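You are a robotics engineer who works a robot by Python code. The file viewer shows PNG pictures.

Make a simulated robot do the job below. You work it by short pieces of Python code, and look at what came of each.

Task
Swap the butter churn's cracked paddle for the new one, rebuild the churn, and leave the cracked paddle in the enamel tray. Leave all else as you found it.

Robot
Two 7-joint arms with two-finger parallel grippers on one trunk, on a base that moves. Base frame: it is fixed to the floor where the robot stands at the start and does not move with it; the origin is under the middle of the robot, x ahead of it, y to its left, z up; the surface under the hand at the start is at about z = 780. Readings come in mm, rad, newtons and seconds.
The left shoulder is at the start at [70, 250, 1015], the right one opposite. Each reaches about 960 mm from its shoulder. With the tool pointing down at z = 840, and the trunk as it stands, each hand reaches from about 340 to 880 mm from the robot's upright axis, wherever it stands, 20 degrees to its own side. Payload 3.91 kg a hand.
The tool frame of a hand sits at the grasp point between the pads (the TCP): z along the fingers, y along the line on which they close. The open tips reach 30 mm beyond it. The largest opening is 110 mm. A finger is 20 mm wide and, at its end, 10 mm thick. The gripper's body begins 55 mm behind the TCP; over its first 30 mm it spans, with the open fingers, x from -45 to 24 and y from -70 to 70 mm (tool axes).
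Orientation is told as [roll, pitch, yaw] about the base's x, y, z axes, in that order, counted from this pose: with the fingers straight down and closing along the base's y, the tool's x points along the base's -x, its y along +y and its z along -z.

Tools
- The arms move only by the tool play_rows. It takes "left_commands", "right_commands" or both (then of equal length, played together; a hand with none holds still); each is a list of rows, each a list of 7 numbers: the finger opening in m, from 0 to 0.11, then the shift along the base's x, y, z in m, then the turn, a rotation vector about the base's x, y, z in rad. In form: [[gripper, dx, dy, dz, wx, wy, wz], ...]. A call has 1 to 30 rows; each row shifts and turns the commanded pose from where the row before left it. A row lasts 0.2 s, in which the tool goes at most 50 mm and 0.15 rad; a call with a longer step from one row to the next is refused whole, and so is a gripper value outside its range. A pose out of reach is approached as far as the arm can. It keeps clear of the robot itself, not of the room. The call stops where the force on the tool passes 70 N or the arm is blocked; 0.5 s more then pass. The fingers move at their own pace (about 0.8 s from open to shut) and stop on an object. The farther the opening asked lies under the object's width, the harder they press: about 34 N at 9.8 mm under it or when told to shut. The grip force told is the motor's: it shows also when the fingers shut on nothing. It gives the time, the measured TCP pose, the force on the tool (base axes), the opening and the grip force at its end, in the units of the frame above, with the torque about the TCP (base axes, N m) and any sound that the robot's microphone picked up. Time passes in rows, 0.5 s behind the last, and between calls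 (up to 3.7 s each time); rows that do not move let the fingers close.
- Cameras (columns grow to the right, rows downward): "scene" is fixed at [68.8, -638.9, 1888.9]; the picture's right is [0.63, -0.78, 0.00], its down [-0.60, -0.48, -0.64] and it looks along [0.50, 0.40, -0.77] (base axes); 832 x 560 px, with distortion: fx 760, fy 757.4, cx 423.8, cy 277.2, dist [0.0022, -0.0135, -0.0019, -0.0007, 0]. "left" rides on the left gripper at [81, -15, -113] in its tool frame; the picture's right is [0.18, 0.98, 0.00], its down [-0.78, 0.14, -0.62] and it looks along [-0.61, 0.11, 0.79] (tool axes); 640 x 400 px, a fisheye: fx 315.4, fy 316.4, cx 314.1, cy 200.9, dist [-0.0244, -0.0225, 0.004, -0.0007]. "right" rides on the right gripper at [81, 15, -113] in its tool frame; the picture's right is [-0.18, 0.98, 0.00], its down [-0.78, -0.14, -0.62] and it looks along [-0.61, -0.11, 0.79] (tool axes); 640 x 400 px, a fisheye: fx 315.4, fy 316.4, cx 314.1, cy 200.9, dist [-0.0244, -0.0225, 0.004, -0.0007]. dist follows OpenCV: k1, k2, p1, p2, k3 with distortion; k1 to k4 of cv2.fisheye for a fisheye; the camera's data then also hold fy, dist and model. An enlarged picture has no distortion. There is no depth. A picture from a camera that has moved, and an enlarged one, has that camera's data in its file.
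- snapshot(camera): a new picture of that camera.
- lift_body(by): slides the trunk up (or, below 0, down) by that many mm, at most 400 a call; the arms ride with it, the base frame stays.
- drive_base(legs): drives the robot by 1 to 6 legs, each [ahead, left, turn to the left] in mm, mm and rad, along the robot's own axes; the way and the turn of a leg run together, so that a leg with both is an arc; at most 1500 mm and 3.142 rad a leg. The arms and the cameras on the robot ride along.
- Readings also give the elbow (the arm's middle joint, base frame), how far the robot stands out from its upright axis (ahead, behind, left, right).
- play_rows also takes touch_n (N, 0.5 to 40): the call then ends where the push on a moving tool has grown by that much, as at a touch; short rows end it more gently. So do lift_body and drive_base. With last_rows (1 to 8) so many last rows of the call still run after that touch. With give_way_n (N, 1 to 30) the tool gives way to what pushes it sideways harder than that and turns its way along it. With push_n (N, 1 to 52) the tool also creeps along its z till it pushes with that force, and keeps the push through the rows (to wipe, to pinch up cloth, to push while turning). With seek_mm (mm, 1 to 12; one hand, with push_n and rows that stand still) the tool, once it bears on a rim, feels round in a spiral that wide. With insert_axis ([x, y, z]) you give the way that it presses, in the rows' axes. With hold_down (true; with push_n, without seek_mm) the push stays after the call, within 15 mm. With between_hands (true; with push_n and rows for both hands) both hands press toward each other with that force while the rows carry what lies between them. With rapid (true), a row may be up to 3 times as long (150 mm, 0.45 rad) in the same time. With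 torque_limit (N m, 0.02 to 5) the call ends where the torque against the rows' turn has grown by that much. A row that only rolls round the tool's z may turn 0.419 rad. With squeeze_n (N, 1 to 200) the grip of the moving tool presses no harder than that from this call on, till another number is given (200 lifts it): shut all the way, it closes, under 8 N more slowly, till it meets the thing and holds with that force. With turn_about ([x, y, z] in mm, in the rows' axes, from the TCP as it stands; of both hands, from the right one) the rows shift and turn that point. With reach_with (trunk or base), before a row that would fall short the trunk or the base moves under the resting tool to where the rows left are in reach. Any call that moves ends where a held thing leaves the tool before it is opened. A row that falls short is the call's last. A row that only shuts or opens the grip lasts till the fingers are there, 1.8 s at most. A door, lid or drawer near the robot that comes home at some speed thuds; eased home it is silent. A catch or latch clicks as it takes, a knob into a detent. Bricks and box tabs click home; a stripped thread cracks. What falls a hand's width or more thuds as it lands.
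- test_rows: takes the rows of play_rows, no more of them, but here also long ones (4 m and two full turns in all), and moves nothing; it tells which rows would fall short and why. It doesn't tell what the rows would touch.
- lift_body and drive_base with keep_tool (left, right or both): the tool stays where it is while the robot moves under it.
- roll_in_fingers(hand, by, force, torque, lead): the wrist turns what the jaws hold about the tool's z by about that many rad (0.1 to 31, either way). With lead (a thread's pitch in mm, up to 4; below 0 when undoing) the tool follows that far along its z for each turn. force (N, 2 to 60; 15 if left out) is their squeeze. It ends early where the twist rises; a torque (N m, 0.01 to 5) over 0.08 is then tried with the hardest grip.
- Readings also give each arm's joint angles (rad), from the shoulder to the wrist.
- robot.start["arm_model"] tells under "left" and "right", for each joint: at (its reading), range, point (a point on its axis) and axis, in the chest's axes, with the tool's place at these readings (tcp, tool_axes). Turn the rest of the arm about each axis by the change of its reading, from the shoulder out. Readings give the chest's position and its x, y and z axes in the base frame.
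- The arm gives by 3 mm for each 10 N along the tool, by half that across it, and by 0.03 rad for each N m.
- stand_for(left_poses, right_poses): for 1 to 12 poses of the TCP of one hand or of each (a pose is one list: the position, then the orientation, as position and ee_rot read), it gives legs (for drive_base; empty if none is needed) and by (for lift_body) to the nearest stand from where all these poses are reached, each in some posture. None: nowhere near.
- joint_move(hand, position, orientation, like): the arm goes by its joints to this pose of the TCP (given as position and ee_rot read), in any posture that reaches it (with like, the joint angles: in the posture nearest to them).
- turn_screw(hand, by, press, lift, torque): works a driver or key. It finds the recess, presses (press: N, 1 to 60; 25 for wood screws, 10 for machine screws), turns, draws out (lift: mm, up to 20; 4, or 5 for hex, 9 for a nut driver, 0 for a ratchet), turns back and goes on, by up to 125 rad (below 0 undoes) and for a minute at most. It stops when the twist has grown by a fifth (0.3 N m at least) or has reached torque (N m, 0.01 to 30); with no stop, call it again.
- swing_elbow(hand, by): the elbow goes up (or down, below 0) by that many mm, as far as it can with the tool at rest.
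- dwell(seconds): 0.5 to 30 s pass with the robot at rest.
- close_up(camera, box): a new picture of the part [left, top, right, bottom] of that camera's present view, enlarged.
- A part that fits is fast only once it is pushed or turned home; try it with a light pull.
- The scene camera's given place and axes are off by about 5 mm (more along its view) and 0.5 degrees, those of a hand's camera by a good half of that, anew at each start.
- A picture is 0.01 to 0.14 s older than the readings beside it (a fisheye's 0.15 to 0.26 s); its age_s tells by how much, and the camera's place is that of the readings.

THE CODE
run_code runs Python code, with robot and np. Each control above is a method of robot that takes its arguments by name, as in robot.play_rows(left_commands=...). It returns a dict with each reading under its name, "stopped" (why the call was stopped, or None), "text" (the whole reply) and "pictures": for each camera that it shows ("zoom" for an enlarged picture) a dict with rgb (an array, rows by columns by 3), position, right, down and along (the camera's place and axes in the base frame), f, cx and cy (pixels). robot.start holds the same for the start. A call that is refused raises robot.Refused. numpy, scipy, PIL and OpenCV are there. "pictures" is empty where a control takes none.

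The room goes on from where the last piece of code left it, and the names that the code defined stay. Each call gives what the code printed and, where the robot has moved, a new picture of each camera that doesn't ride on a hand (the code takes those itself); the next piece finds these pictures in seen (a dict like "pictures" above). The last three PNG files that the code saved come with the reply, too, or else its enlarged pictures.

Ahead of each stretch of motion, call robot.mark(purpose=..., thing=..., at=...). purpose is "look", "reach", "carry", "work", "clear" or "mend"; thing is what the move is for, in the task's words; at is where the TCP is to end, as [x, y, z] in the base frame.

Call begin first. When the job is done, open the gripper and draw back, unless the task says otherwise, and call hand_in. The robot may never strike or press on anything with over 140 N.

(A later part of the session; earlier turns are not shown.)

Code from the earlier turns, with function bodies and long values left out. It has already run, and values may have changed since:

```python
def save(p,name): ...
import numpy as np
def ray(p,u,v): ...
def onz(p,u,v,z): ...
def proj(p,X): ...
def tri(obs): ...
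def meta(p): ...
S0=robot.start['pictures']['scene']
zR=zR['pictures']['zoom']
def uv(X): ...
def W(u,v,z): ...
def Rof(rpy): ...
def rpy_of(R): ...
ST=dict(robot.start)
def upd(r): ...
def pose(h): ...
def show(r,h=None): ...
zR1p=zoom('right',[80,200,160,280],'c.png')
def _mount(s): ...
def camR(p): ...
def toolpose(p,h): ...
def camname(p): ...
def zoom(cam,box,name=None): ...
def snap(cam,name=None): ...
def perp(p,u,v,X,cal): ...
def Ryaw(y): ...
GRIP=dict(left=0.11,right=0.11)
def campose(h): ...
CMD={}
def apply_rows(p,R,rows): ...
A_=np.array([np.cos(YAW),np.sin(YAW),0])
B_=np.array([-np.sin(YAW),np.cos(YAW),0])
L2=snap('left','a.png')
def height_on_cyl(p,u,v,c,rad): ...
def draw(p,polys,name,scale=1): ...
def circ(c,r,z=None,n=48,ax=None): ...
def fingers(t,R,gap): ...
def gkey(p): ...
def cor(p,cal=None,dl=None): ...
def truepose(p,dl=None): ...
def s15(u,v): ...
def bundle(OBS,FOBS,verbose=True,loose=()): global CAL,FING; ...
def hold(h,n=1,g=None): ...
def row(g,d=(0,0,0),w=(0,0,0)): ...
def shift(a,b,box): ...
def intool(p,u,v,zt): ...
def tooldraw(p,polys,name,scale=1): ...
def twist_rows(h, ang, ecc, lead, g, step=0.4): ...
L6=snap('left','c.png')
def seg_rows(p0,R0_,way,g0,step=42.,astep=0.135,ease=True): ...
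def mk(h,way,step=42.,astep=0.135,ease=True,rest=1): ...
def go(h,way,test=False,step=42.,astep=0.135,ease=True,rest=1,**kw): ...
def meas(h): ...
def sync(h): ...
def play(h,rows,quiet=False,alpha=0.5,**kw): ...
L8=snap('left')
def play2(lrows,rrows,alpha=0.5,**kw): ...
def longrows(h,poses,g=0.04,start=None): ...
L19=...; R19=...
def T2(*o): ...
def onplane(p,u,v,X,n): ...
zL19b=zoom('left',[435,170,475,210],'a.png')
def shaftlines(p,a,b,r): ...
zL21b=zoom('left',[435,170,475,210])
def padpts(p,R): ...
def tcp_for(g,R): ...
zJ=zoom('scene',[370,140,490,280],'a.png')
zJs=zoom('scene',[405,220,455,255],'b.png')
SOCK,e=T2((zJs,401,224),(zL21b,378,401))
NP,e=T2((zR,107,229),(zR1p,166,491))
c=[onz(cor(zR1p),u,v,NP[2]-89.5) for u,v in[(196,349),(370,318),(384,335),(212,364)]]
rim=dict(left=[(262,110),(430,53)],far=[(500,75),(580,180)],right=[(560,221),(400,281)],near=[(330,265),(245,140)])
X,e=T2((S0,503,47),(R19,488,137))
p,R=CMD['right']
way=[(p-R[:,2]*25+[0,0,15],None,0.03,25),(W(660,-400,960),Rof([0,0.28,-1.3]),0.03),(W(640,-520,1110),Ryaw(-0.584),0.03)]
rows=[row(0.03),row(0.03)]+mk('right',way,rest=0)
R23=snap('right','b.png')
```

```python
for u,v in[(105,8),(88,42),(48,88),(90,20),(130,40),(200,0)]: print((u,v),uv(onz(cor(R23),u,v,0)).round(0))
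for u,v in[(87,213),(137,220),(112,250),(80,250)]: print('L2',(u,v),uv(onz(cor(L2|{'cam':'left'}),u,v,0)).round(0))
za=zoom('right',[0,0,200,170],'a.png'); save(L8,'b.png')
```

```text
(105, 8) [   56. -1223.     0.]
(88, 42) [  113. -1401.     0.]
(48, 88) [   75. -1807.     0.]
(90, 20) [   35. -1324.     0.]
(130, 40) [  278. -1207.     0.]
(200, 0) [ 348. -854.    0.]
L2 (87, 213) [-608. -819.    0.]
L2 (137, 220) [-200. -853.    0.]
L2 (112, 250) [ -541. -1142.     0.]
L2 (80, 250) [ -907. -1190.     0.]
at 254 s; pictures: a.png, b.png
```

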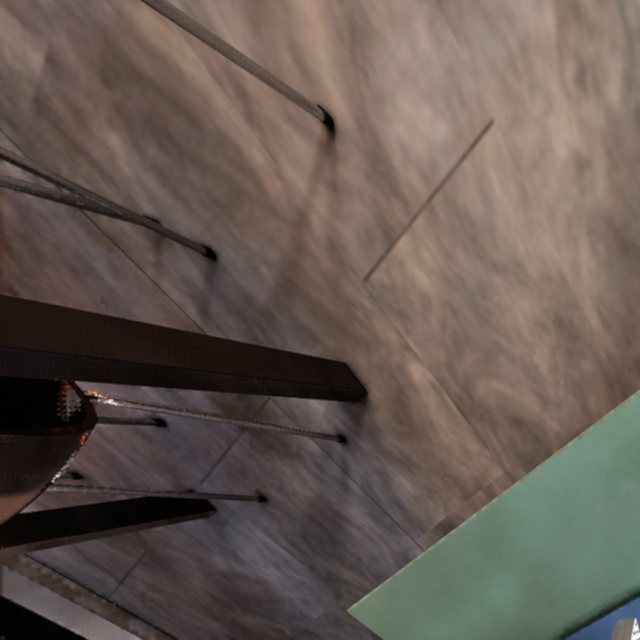

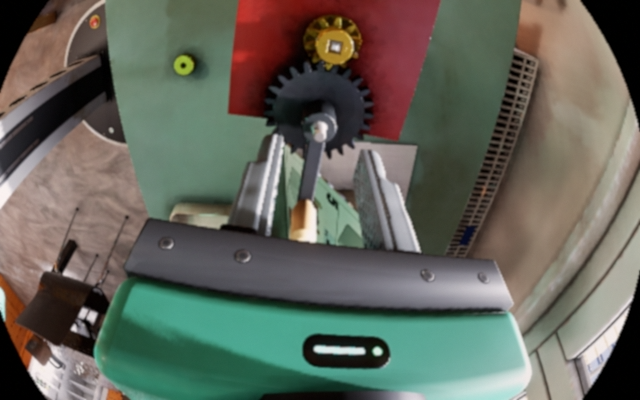

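```python
robot.mark(purpose='reach',thing='new paddle',at=[754,-1005,992])
BASE0=list(ST['robot x, y, heading'])
r=robot.drive_base(legs=[[-78,-445,0.35]]); show(r); print(r['robot x, y, heading'])
sync('left'); sync('right'); print(uv(CMD['right'][0]),uv(np.r_[r['robot x, y, heading'][:2],0]))
RN=Ryaw(np.radians(-13.4)); NPX=np.array([754,-1005,987.])
print(robot.test_rows(right_commands=longrows('right',[(NPX+[0,0,60],RN),(NPX+[0,0,3],RN),(NPX+[0,0,100],RN)]))['text'])
R24=snap('right','a.png'); L24=snap('left','b.png')
```

```text
t 256.7 stopped: None
  left p [ 444.7  -12.  1081.4] rot [-0.002, -0.001, -1.748] F [-0.4  0.3 -5.3] T [-0.04, -0.23, -0.03] gap 25.2 gf 33.7 q [1.34, 1.51, -1.25, 2.2, 1.62, -1.66, -1.13]
  right p [ 566.5 -967.3 1108.7] rot [0.001, -0.001, -0.222] F [-0.1 -0.1  0.2] T [0.04, -0.03, -0.01] gap 30.6 gf 0.1 q [1.72, 1.52, -1.57, 1.89, -1.52, 1.7, -2.47]
[66.8, -471.6, 0.077]
[ 797.36 -787.66 1109.1 ] [ 186.58 -438.24    0.  ]
every row is in reach
at 257 s; pictures: scene, a.png, b.png
```

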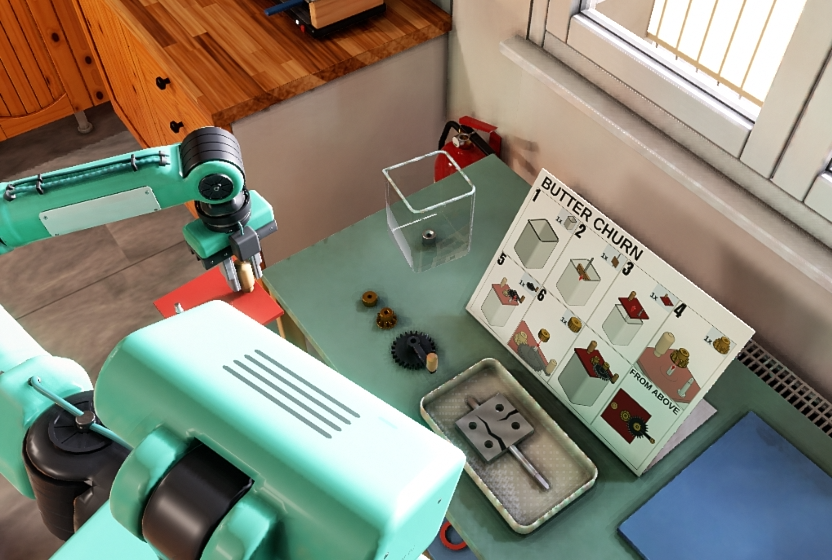

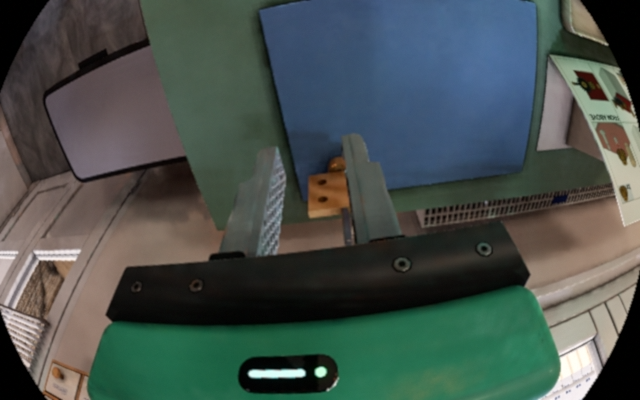

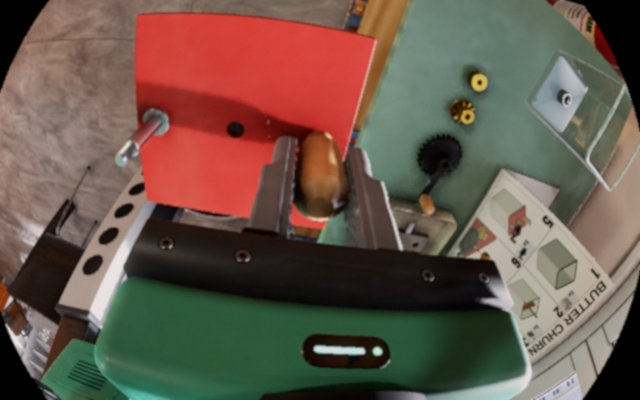

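```python
r=robot.dwell(seconds=0.5); upd(r)
zR24=zoom('right',[285,145,385,255],'a.png')
r=go('right',[(NPX+[0,0,62],RN,0.03)],rest=2)
zR25=zoom('right',[245,30,385,190],'b.png'); zR25b=zoom('right',[280,95,340,165],'c.png')
print(proj(cor(zR25b),NPX))
```

```text
t 259.2 stopped: None
  right p [  756.  -1004.5  1050.7] rot [-0.003, 0.004, -0.233] F [-0.4 -0.3 -0.4] T [0.02, -0.01, 0.04] gap 30.6 gf 0.1 q [1.58, 1.09, -1.6, 1.17, -1.56, 1.56, -2.76]
  > right joints allow a turn about the tool's z of: [5.76, -0.175]
  meas [  755.53 -1005.17  1050.32] [-0.004, 0.0029, -0.2339]  minus cmd [ 1.53 -0.17  1.32] [-0.0032, 0.0037, -0.0]
[349.66 314.58]
at 259 s; pictures: scene, a.png, b.png, c.png
```

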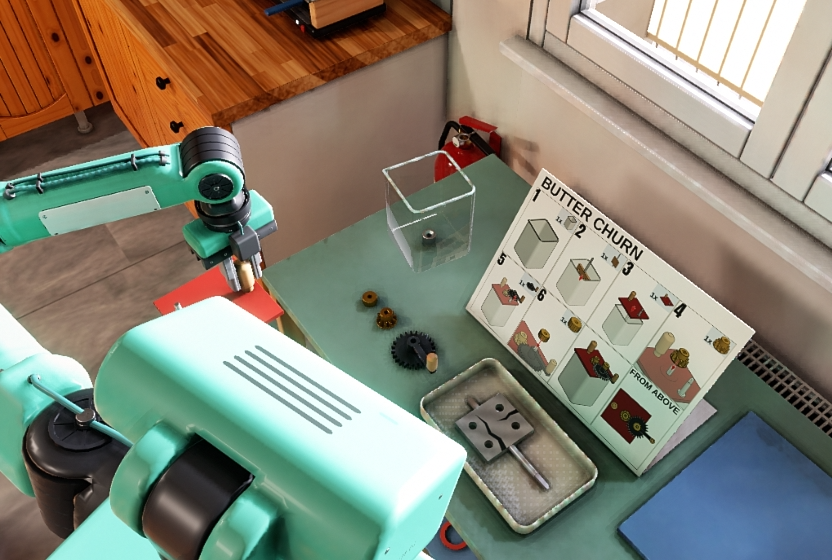

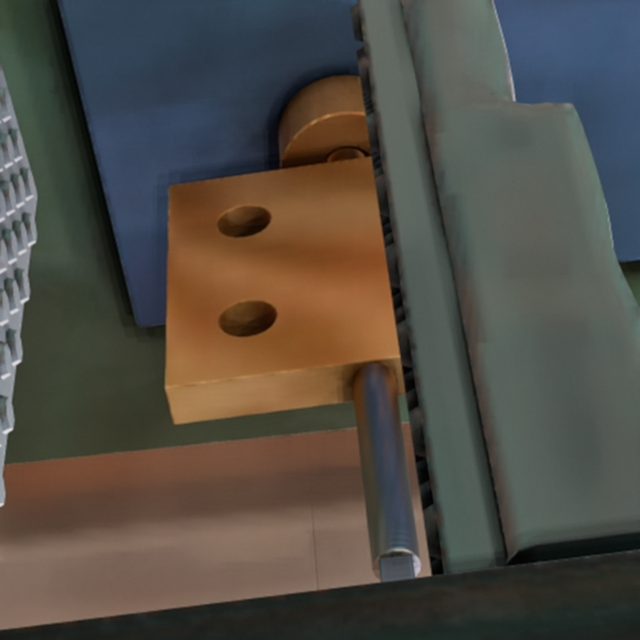

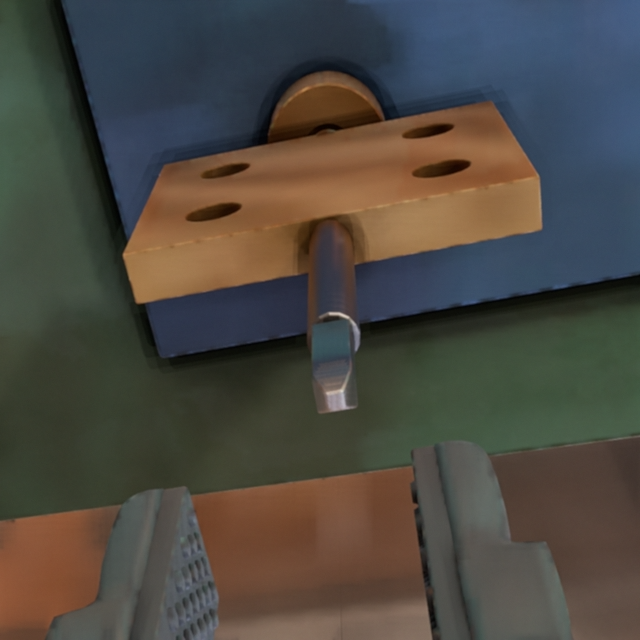

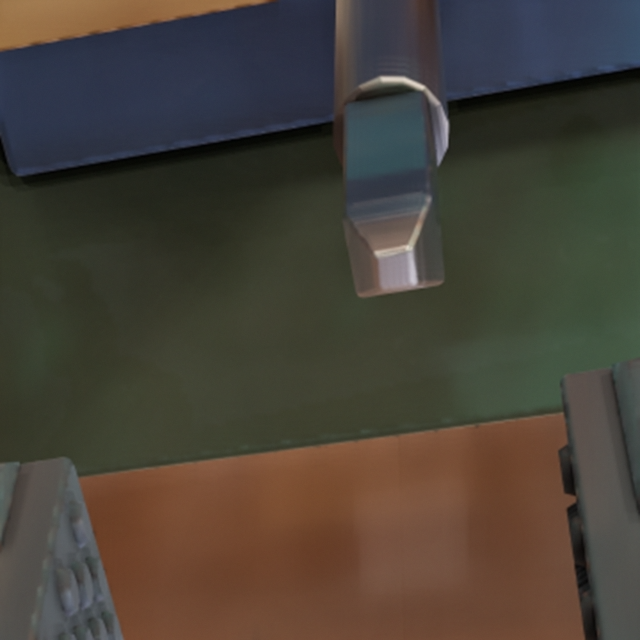

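```python
sh,e=T2((zR24,396,567),(zR25b,392,131)); print('shoulder',sh,e)
c1,e1=T2((zR24,165,388),(zR25,123,255),(zR1p,196,349)); c2,e2=T2((zR24,174,424),(zR25,136,304),(zR1p,212,364)); print(c1,e1,c2,e2)
cb,e=T2((zR24,169,186),(zR25,163,165)); print('bottom',cb,e)
zt=(c1[2]+c2[2])/2
cc=[onz(cor(zR25),u,v,zt) for u,v in[(123,255),(540,176),(542,231),(136,304)]]; print(np.array(cc),np.mean(cc,0),np.linalg.norm(cc[1]-cc[0]),np.linalg.norm(cc[2]-cc[1]))
yb=np.arctan2(*((cc[1]-cc[0])+(cc[2]-cc[3]))[[1,0]])-np.pi/2; print('yaw',np.degrees(yb))
tip=onz(cor(zR25b),396,270,sh[2]+29.5); print('tip',tip, T2((zR25b,396,270),(zR1p,166,491)))
print('dia',np.linalg.norm(onz(cor(zR25b),335,140,sh[2])-onz(cor(zR25b),449,122,sh[2])))
t,R=truepose(zR25); print('tip in tool',R.T@(tip-t),'blade centre in tool',R.T@(np.mean(cc,0)-t))
```

```text
shoulder [ 749.73 -999.72  964.69] [0.32, 0.32]
[  735.53 -1045.19   902.09] [0.6, 1.1, 0.86] [  746.4  -1047.88   902.16] [0.49, 0.91, 0.65]
bottom [  733.44 -1044.39   822.45] [0.04, 0.04]
[[  734.42 -1044.95   902.13]
 [  756.55  -952.44   902.13]
 [  767.96  -955.37   902.13]
 [  745.47 -1047.8    902.13]] [  751.1  -1000.14   902.13] 95.11717489302792 11.780522256424817
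yaw -13.562762616048508
tip [ 749.15 -999.1   994.19] (array([  752.04, -1000.11,   987.94]), [0.32, 0.32])
dia 9.60281872741871
tip in tool [ 7.22  5.46 55.73] blade centre in tool [  4.92   5.36 147.79]
at 259 s; pictures: none, as the robot has not moved
```

```python
RN=Ryaw(np.radians(-13.55))
r=go('right',[(np.array([751.0,-999.8,1020.]),RN,0.03),(np.array([751.0,-999.8,996.]),RN,0.03)],step=20,rest=2)
zR26=zoom('right',[225,20,395,215]); t,R=truepose(zR26)
tooldraw(zR26,[[[0,0,4],[0,0,33]],circ([0,0,t[2]-963],5),[[6,-48,t[2]-902],[6,48,t[2]-902],[-6,48,t[2]-902],[-6,-48,t[2]-902],[6,-48,t[2]-902]]],'a.png',1.5)
```

```text
t 260.6 stopped: None
  right p [ 748.4 -999.1  996.4] rot [0.001, -0.005, -0.234] F [ 0.  -0.9 -0.2] T [-0.02, 0.0, 0.01] gap 30.6 gf 0.1 q [1.49, 1.1, -1.6, 1.2, -1.57, 1.45, -2.73]
  > right joints allow a turn about the tool's z of: [5.585, -0.175]
  meas [ 749.54 -999.11  996.12] [0.0016, -0.0048, -0.2337]  minus cmd [-1.46  0.69  0.12] [0.0004, -0.005, 0.0028]
at 261 s; pictures: scene, a.png
```

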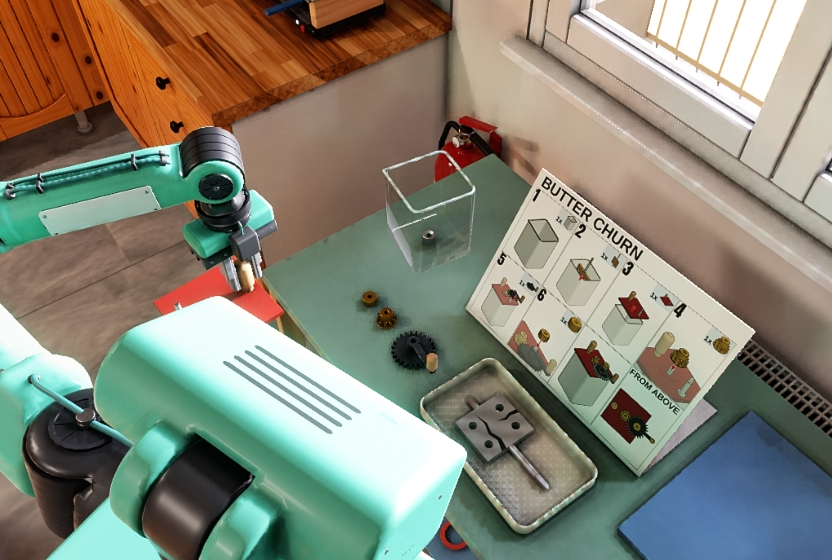

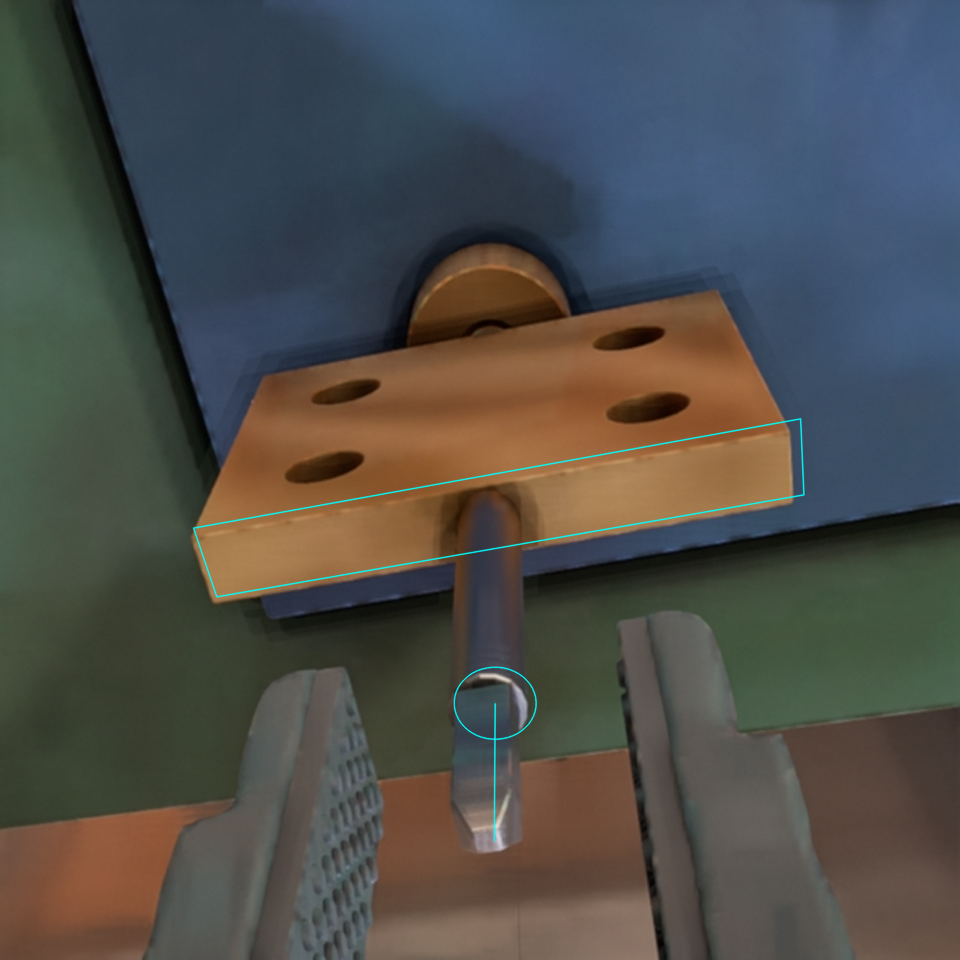

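```python
p,R=CMD['right']
r=play('right',[row(0.0,R@np.array([-0.5,-0.7,0])),row(0.0),row(0.0)],alpha=0.3)
NEW_REF=dict(pose=meas('right'),z=zoom('right',[225,20,395,215]))
robot.mark(purpose='carry',thing='new paddle to the jar',at=[860.5,-19.6,988])
r=play('right',[row(0,(0,0,4)),row(0,(0,0,8)),row(0,(0,0,12)),row(0,(0,0,14)),row(0,(0,0,14))],touch_n=6)
zR27=zoom('right',[225,20,395,215],'a.png')
```

```text
t 261.6 stopped: None
  right p [ 748.9 -999.5  996.5] rot [0.001, 0.0, -0.232] F [-0.3 -0.2  1.9] T [0.02, 0.08, -0.01] gap 6.4 gf 33.9 q [1.49, 1.09, -1.6, 1.19, -1.56, 1.46, -2.74]
  > right joints allow a turn about the tool's z of: [5.76, -0.175]
  meas [ 749.57 -999.54  996.47] [0.0008, 0.0003, -0.2335]  minus cmd [-1.03  0.71  0.41] [0.0006, 0.0026, 0.0016]
t 264.2 stopped: None
  right p [  750.9 -1000.4  1047.5] rot [0.001, -0.002, -0.234] F [ 0.1  0.7 -2. ] T [0.01, -0.03, 0.0] gap 6.4 gf 34.4 q [1.59, 1.1, -1.61, 1.2, -1.55, 1.54, -2.73]
  > right joints allow a turn about the tool's z of: [5.585, -0.175]
  meas [  750.3  -1000.06  1047.23] [0.0013, -0.0021, -0.2336]  minus cmd [ 0.02 -0.02 -0.96] [0.0003, -0.0006, 0.001]
at 264 s; pictures: scene, a.png
```

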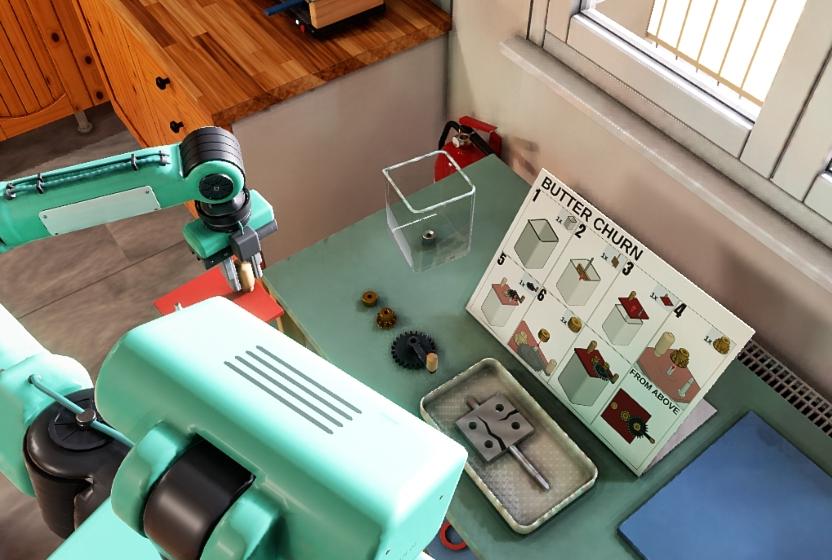

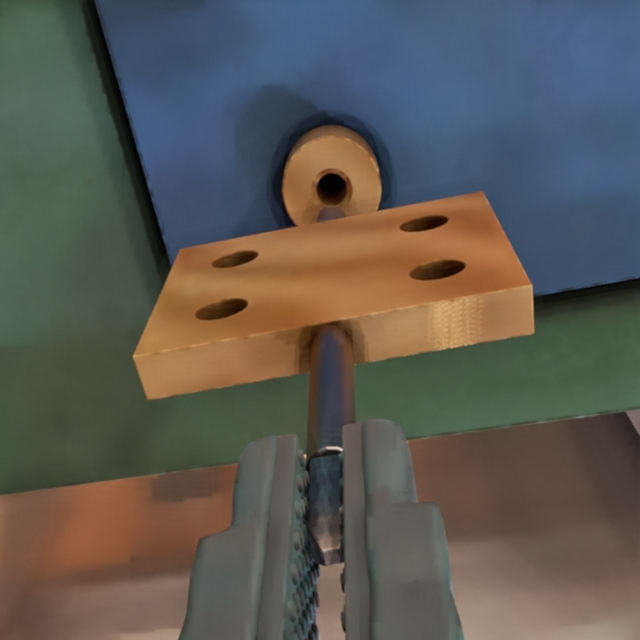

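```python
p,R=CMD['right']
r=go('right',[(W(900,-720,1130),Ryaw(-0.22),0.0),(W(690,-470,1180),Ryaw(-0.06),0.0)],rest=0)
x,y,hd=ST['robot x, y, heading']; th=BASE0[2]-hd
d=np.array(BASE0[:2])-[x,y]; d=np.array([[np.cos(hd),np.sin(hd)],[-np.sin(hd),np.cos(hd)]])@d
M=np.array([[np.sin(th),-(1-np.cos(th))],[1-np.cos(th),np.sin(th)]])/th; leg=np.linalg.solve(M,d); print(leg,th)
r=robot.drive_base(legs=[[float(leg[0]),float(leg[1]),float(th)]]); show(r); print(r['robot x, y, heading'])
sync('left'); sync('right'); print(uv(CMD['right'][0]),uv(CMD['left'][0]))
R28=snap('right','a.png'); L28=snap('left','b.png')
```

```text
t 267.6 stopped: None
  right p [ 548.7 -632.  1180.2] rot [0.002, 0.001, -0.061] F [ 0.7  0.  -1.5] T [-0.02, -0.03, 0.01] gap 6.4 gf 34.0 q [1.81, 0.87, -1.48, 2.1, -1.3, 1.72, -1.74]
  > right joints allow a turn about the tool's z of: [4.887, -1.222]
  meas [ 548.35 -631.14 1179.86] [0.0012, 0.0009, -0.0624]  minus cmd [ 3.51  1.43 -0.14] [0.0012, 0.0009, -0.0024]
[ 76.82 457.43] -0.35600000000000004
t 270.8 stopped: None
  left p [ 707.5  278.9 1079.3] rot [-0.002, -0.003, -2.109] F [-0.1 -0.1 -5.5] T [-0.14, -0.23, -0.06] gap 25.2 gf 33.7 q [1.34, 1.51, -1.25, 2.2, 1.62, -1.65, -1.13]
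  right p [ 584.7 -338.5 1180.3] rot [0.003, 0.002, -0.422] F [ 0.4 -0.5 -1.3] T [-0.02, 0.02, 0.01] gap 6.4 gf 34.2 q [1.81, 0.87, -1.49, 2.1, -1.3, 1.72, -1.74]
[187.7, -17.6, -0.281]
[ 652.41 -174.71 1180.25] [ 611.89  452.27 1079.08]
at 271 s; pictures: scene, a.png, b.png
```

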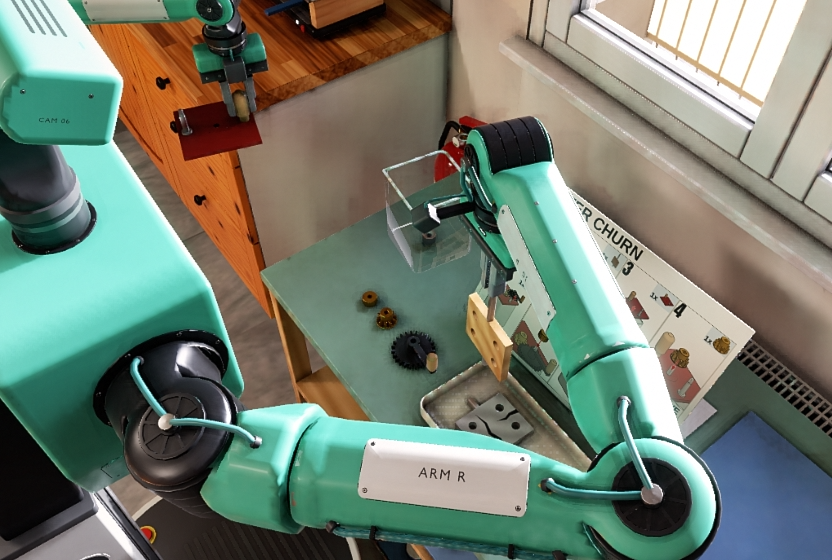

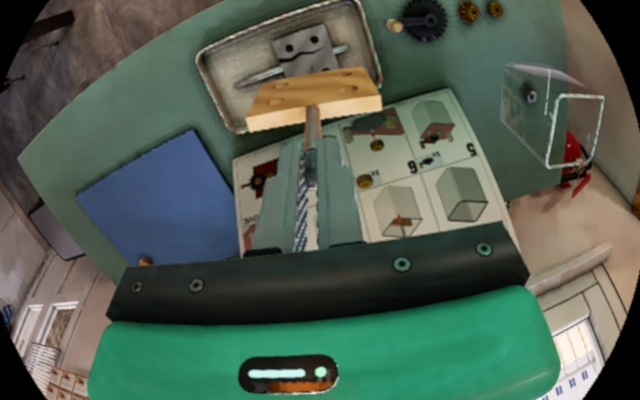

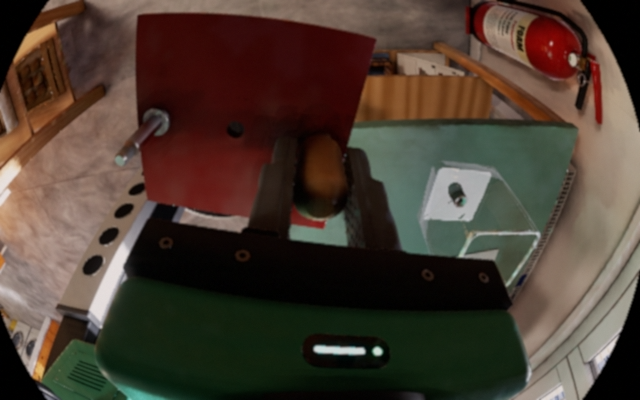

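```python
r=robot.dwell(seconds=0.5); upd(r)
zL28=zoom('left',[435,175,475,215]); draw(zL28,[circ(SOCK,11),[SOCK]],'a.png')
zR28=zoom('right',[225,20,395,215],'b.png'); print(shift(zR27,zR28,(130,190,540,400)))
zS28=zoom('scene',[440,270,540,395]); t,R=truepose(zR28)
draw(zS28,[[t+R@np.array(v) for v in([6,-48,94.5],[6,48,94.5],[6,48,174.5],[6,-48,174.5],[6,-48,94.5])],[t+R@np.array([0,0,30.]),t+R@np.array([0,0,200.])]],'c.png',1.5)
```

```text
(array([0.14, 0.68], dtype=float32), 0.4)
at 271 s; pictures: scene, a.png, b.png, c.png
```

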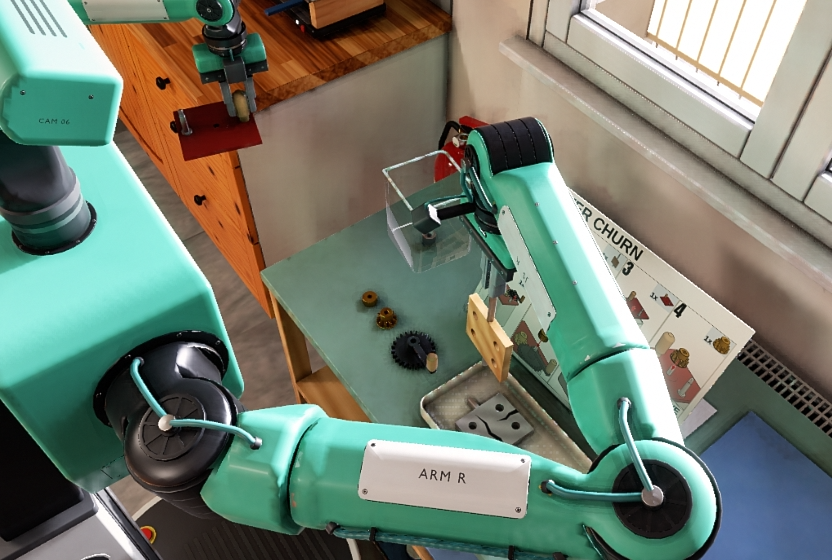

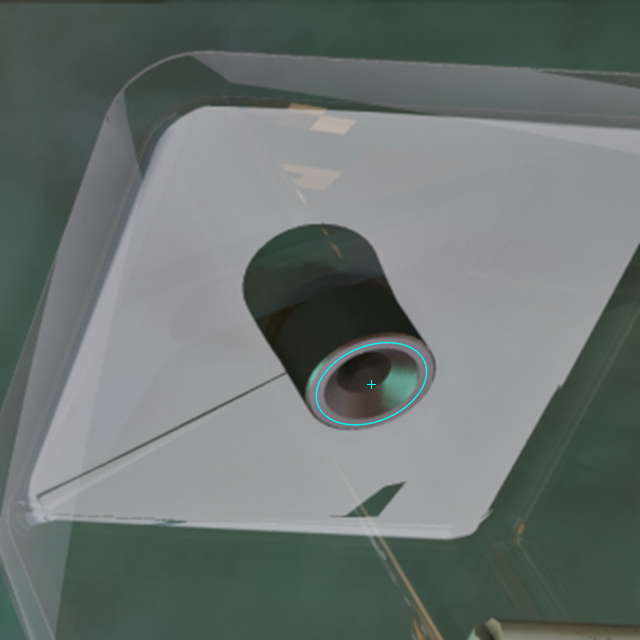

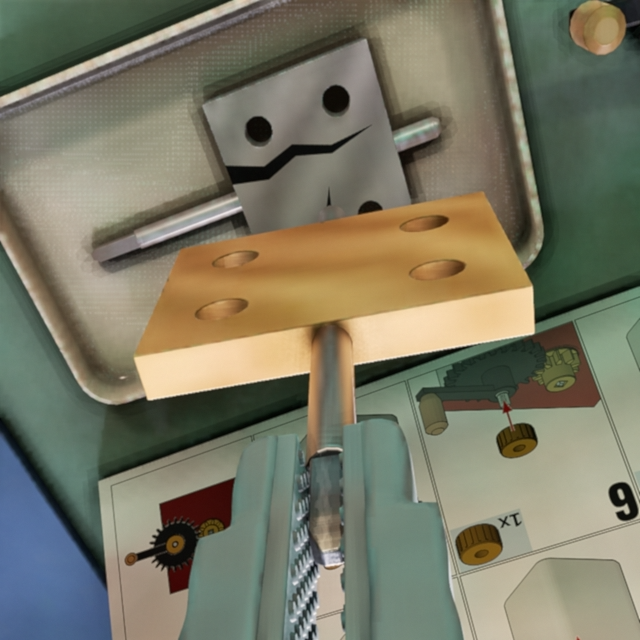

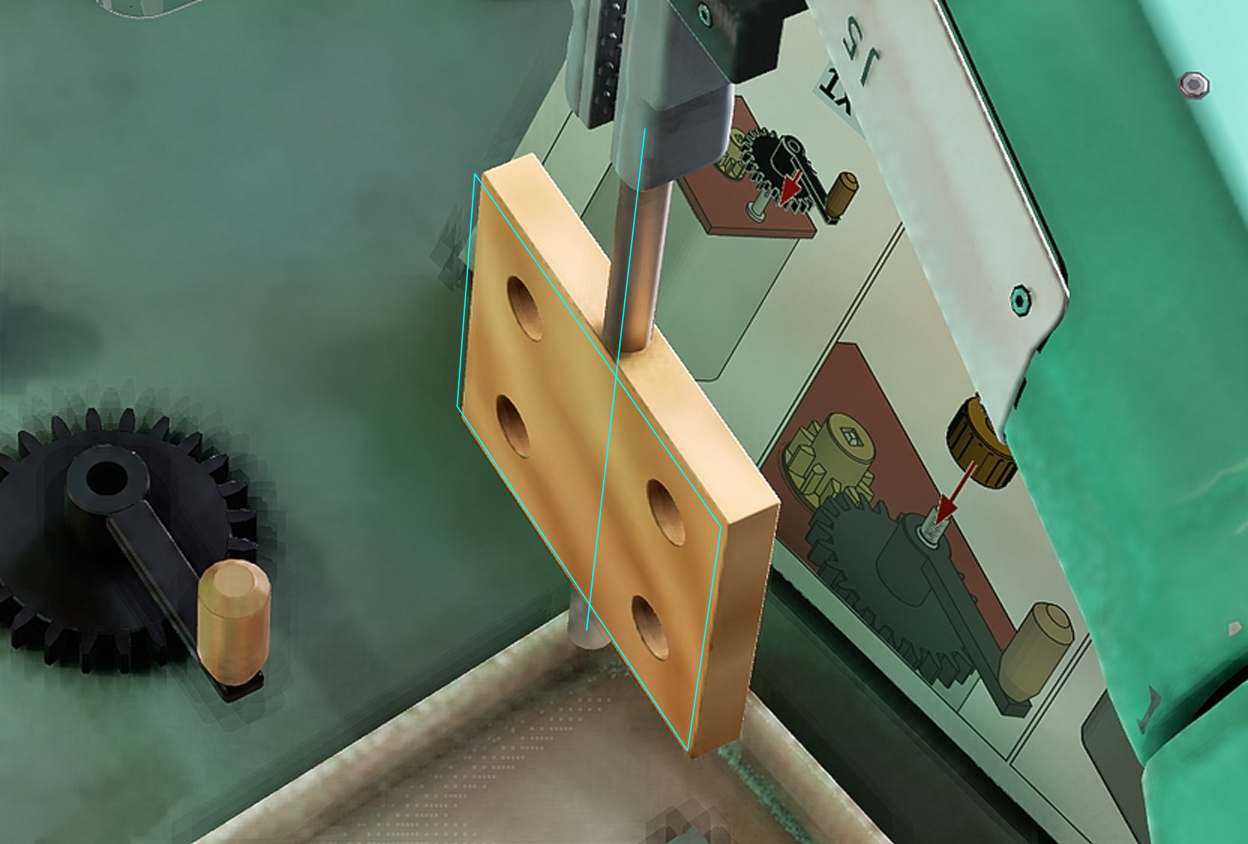

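```python
RI=Ryaw(np.radians(-23.7)); SK=np.array([860.8,-19.4,803.8])
way=[(W(770,90,1183),RI,0.0),(SK*[1,1,0]+[0,0,1178],RI,0.0),(SK*[1,1,0]+[0,0,1140],RI,0.0,25)]
go('right',way,test=True)
r=go('right',way,rest=2)
zR29=zoom('right',[215,0,405,200]); t,R=truepose(zR29)
RIM=[SK*[1,1,0]+A_*a+B_*b+[0,0,945] for a,b in[(-62,-62),(62,-62),(62,62),(-62,62),(-62,-62)]]
draw(zR29,[circ(SK,12.5),RIM],'a.png',1.5)
zL29=zoom('left',[420,150,560,290]); draw(zL29,[circ(SK,12.5),RIM,[t+R@np.array([0,0,30.]),t+R@np.array([0,0,202.])]],'b.png',1.5)
```

```text
14 rows every row is in reach
t 275.3 stopped: None
  right p [ 860.1  -20.7 1140.7] rot [-0.004, -0.002, -0.412] F [-0.7  0.  -2.4] T [-0.01, -0.02, -0.01] gap 6.4 gf 33.6 q [1.73, -0.24, -1.58, 0.84, -1.43, 1.64, -1.92]
  > right joints allow a turn about the tool's z of: [4.887, -1.047]
  meas [ 859.78  -20.74 1140.27] [-0.0046, -0.0014, -0.4127]  minus cmd [-1.02 -1.34  0.27] [-0.0047, 0.0005, 0.0009]
at 275 s; pictures: scene, a.png, b.png
```

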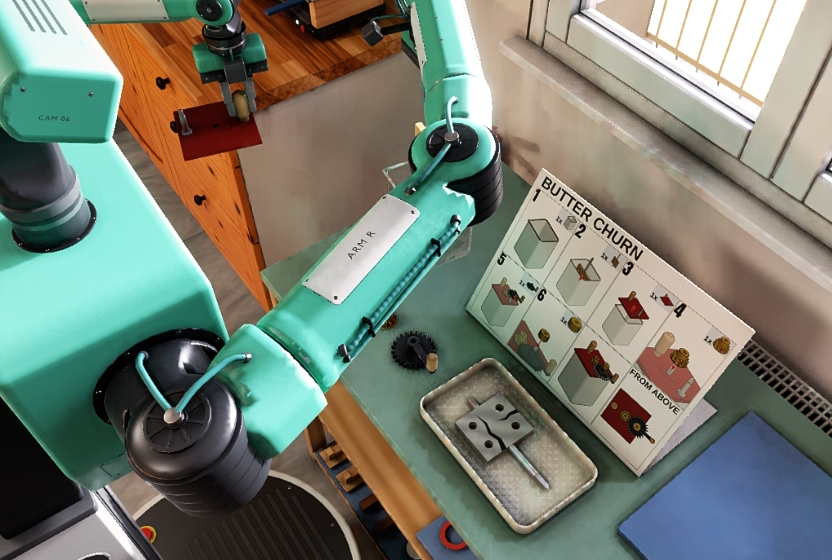

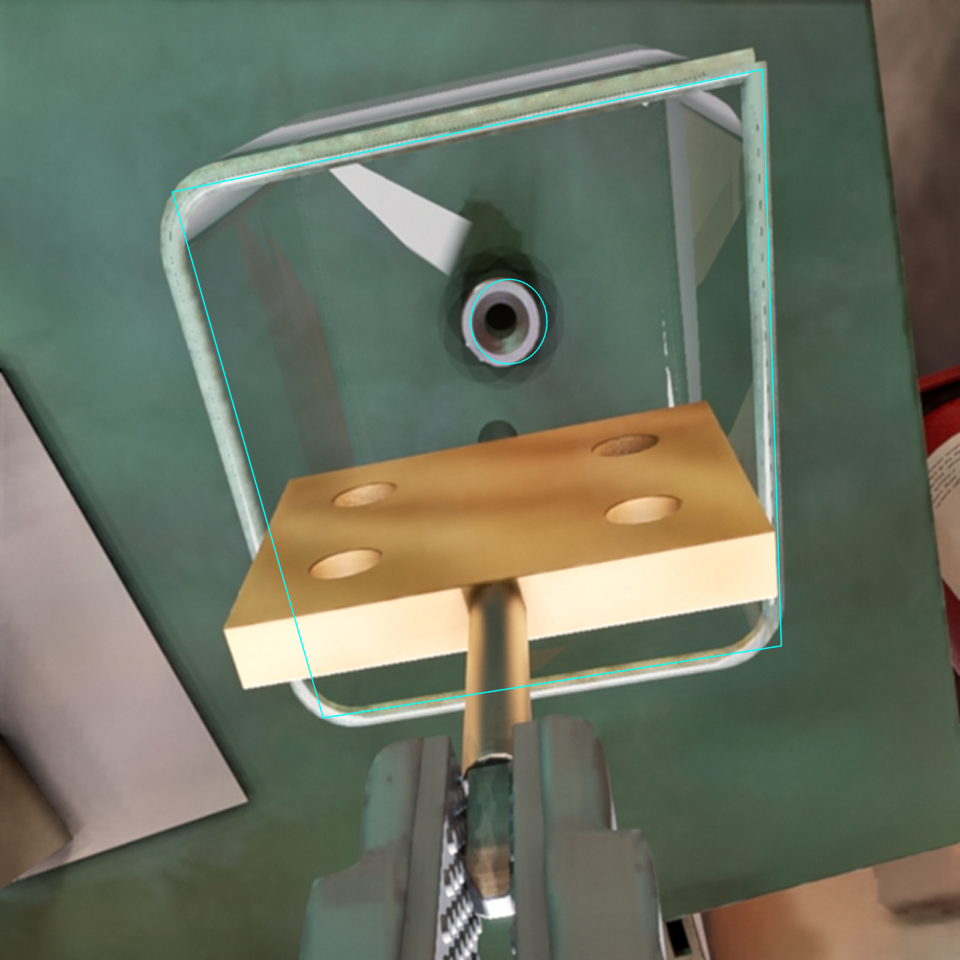

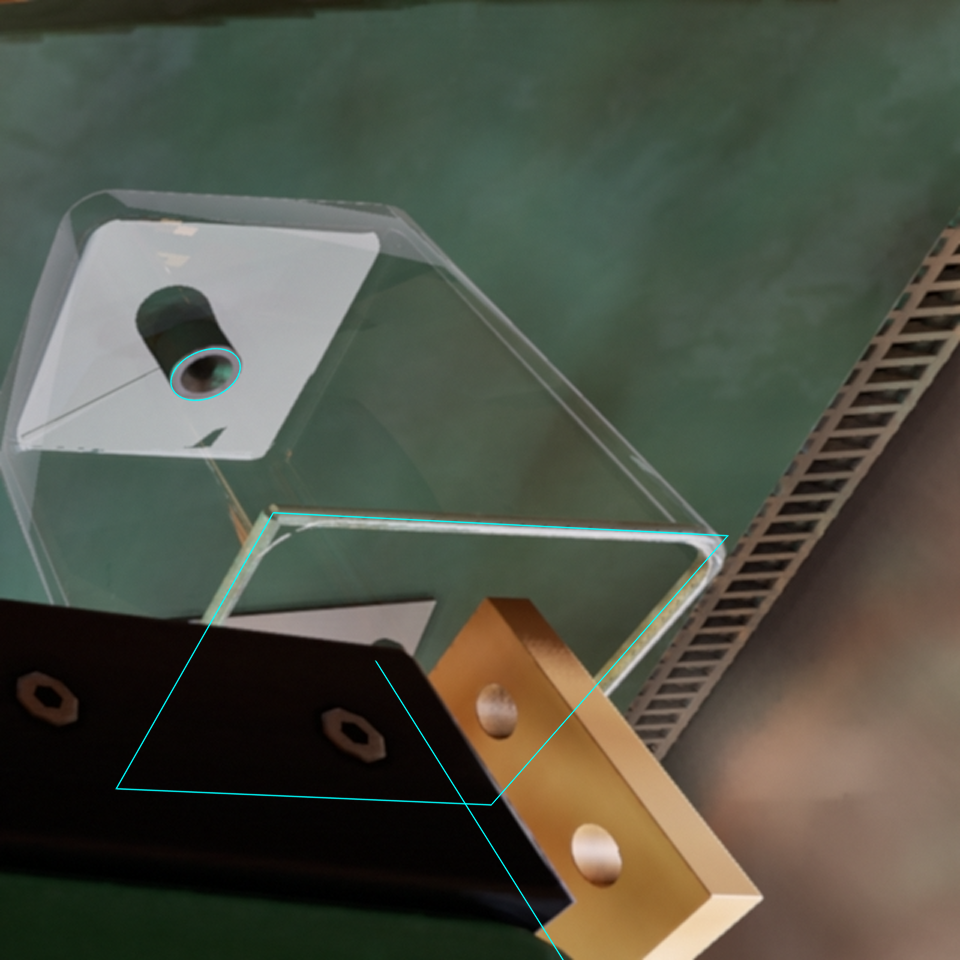

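```python
FOOT=intool(zR29,*s15(497,441),201); sk=intool(zR29,*s15(501,323),336.5); print(FOOT,sk)
t,R=truepose(zR29); skw=t+R@sk; print('socket as this camera has it',skw, 'cam pose',t)
tgt=skw+[0,0,13]-RI@FOOT; print(tgt)
r=go('right',[(tgt+[0,0,60],RI,0.0),(tgt,RI,0.0)],step=24,rest=2)
zR30=zoom('right',[280,50,350,120]); t,R=truepose(zR30)
draw(zR30,[circ(SK,12.5),circ(t+R@FOOT,4)],'a.png')
zL30=zoom('left',[435,175,485,225]); draw(zL30,[circ(SK,12.5),[t+R@(FOOT-[0,0,30.]),t+R@FOOT]],'b.png')
```

```text
[ -1.21  -0.22 201.  ] [ -0.32   1.05 336.5 ]
socket as this camera has it [859.77 -21.64 803.35] cam pose [ 859.47  -20.78 1139.85]
[ 858.75  -20.96 1017.35]
t 277.3 stopped: None
  right p [ 857.5  -22.2 1014.2] rot [-0.006, 0.0, -0.412] F [ 0.2  0.4 -2.1] T [-0.01, 0.03, 0.0] gap 6.4 gf 33.8 q [1.56, -0.23, -1.67, 0.88, -1.52, 1.49, -1.9]
  > right joints allow a turn about the tool's z of: [4.887, -1.047]
  meas [ 857.23  -21.77 1014.87] [-0.005, -0.001, -0.4135]  minus cmd [-1.51 -0.81 -2.48] [-0.005, 0.0011, 0.0001]
at 277 s; pictures: scene, a.png, b.png
```

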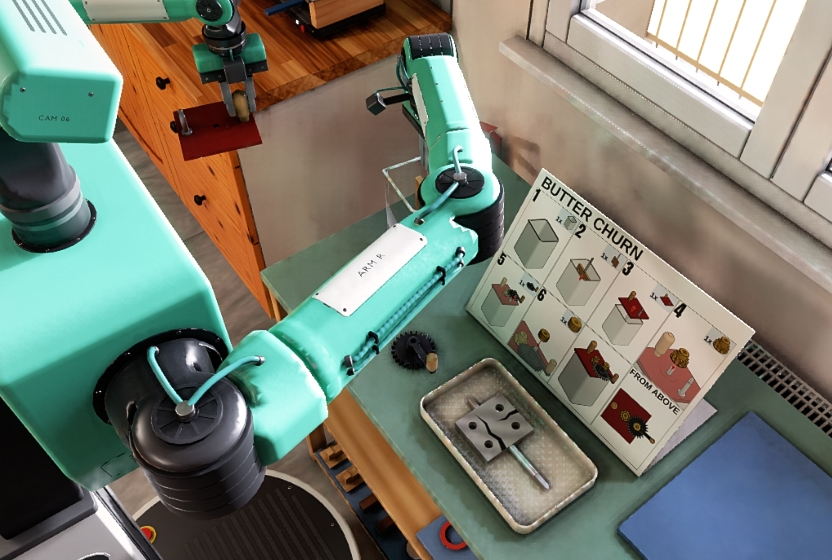

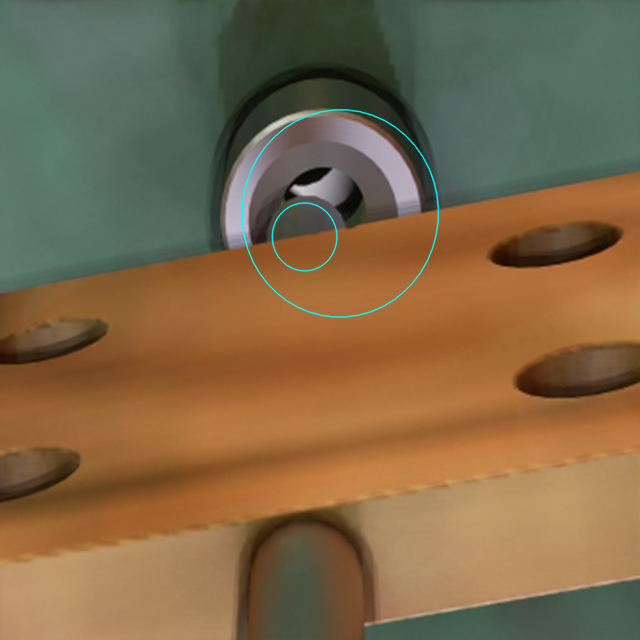

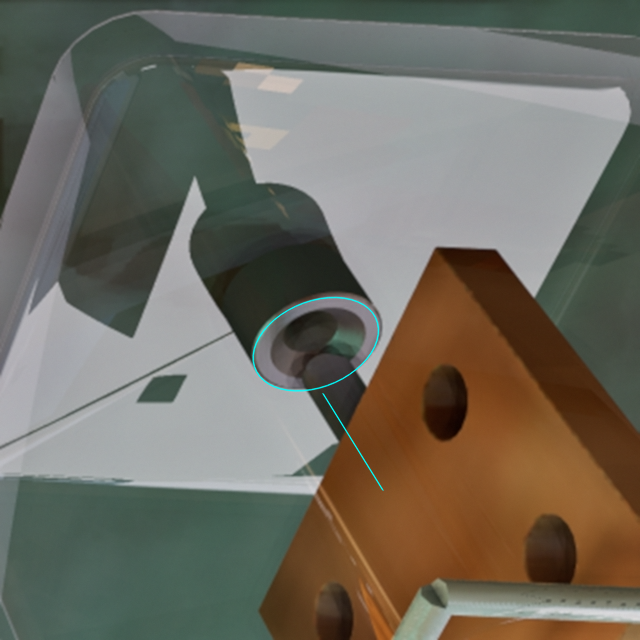

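```python
f,e1=T2((zR30,305,237),(zL30,328,376)); s_,e2=T2((zR30,324,214),(zL30,317,344)); print(f,e1,s_,e2,'offset',s_-f)
d=s_-f
print(intool(zR30,324,214,201-d[2])-intool(zR30,305,237,201), R.T@d)
```

```text
[860.11 -23.57 809.49] [0.87, 0.87] [860.83 -21.13 801.99] [0.91, 0.91] offset [ 0.72  2.44 -7.5 ]
[0.33 2.49 7.5 ] [0.34 2.55 7.49]
at 277 s; pictures: none, as the robot has not moved
```

```python
r=play('right',[row(0,(0.6,2.2,-1))]+[row(0,(0,0,-3.2))]*10,touch_n=5)
zR31=zoom('right',[225,20,395,215],'a.png'); zL31=zoom('left',[425,160,555,290],'b.png')
```

```text
t 280.0 stopped: stopped in row 11 (right hand): the force on the tool changed by as much as was asked; the commanded pose now lies on the row's line, as far along as the tool got
  right p [857.4 -19.7 992.3] rot [-0.006, -0.002, -0.412] F [ 0.3  0.4 -1.6] T [-0.01, -0.04, 0.02] gap 6.4 gf 34.1 q [1.53, -0.24, -1.69, 0.87, -1.54, 1.46, -1.91]
  > right joints allow a turn about the tool's z of: [4.887, -1.047]
  > stopped in row 11 (right hand): the force on the tool changed by as much as was asked; the commanded pose now lies on the row's line, as far along as the tool got
  meas [857.49 -19.65 991.92] [-0.0044, -0.0016, -0.413]  minus cmd [-1.1  -0.49  8.82] [-0.0022, -0.0003, 0.0006]
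at 280 s; pictures: scene, a.png, b.png
```

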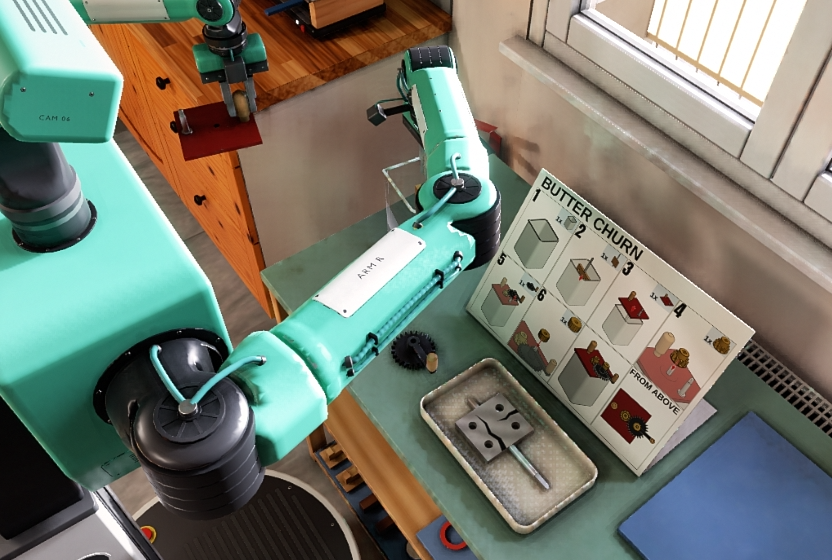

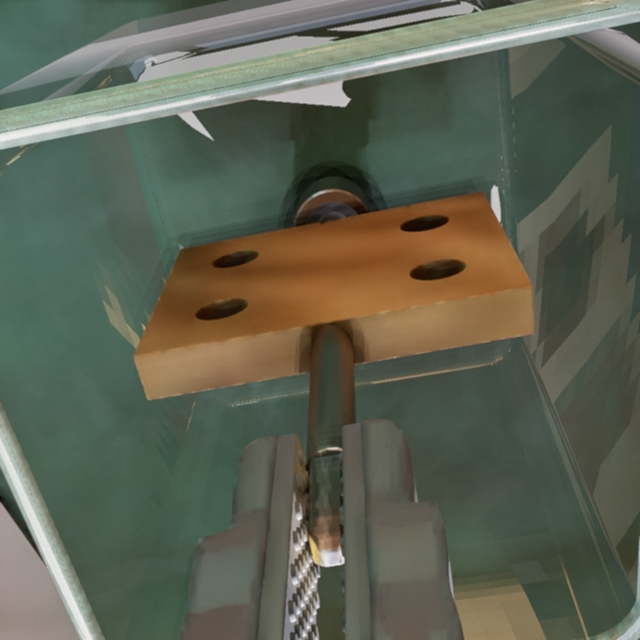

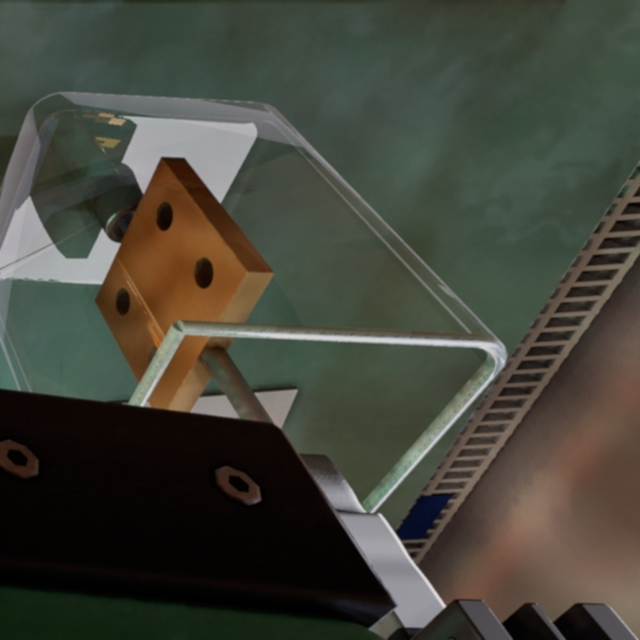

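```python
zL31b=zoom('left',[435,175,485,225],'a.png')
for nm,pic,sk_,cb in(('old',zL19b,(378,401),(447,225)),):
    s0=onz(cor(pic),*sk_,803.8); X=onplane(pic,*cb,s0+48*B_,B_); print(nm,(X-s0)@A_,X[2]-s0[2])
print(proj(cor(zL31b),SK),proj(cor(zL31b),SK+48*B_-6*A_+[0,0,10]))
```

```text
old -8.044744385013558 7.2145747072129325
[315.33 344.76] [398.36 181.87]
at 280 s; pictures: a.png
```

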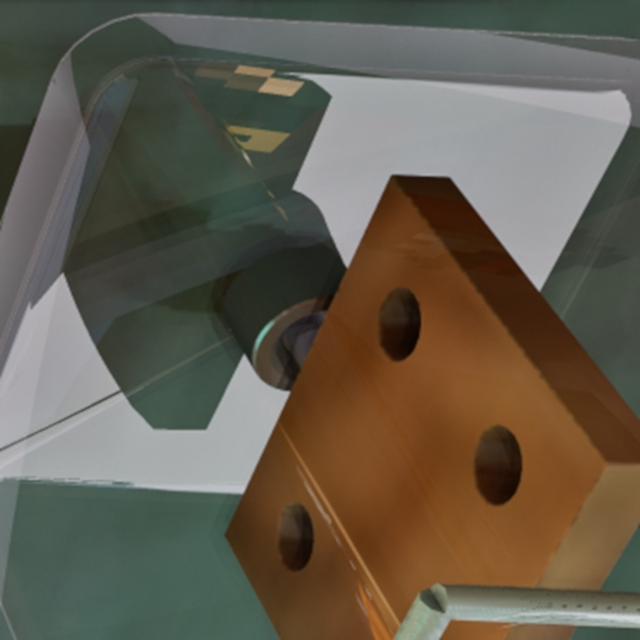

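```python
p,R=CMD['right']; RV=Rof([0,-np.radians(35),np.radians(15)]); PV=W(620,-180,1090)
robot.mark(purpose='clear',thing='new paddle',at=[float(x) for x in PV])
pre=[row(0,(0,0,-1.0)),row(0),row(0.03),row(0.03)]
c0=CMD['right']; CMD['right']=apply_rows(*c0,pre); GRIP['right']=0.03
rows=pre+mk('right',[(p+[0,0,55],None,0.03,25),(W(760,70,1100),Rof([0,-0.2,-0.2]),0.03),(PV,RV,0.03)],rest=2); CMD['right']=c0
txt=robot.test_rows(right_commands=rows)['text']; print(len(rows),txt)
if 'short' not in txt:
    r=play('right',rows)
    R32=snap('right','a.png'); zS32=zoom('scene',[370,140,490,280],'b.png'); zL32=zoom('left',[425,160,555,290],'c.png')
```

```text
20 right hand would fall short: row 18 (row 18: joint 4 at its end (1 is at the shoulder); short by 10.0 mm and 0.017 rad; the last pose is in reach with the trunk moved by -50.0 mm; with reach_with the robot looks for a place from which the rows are in reach)
at 280 s; pictures: scene
```

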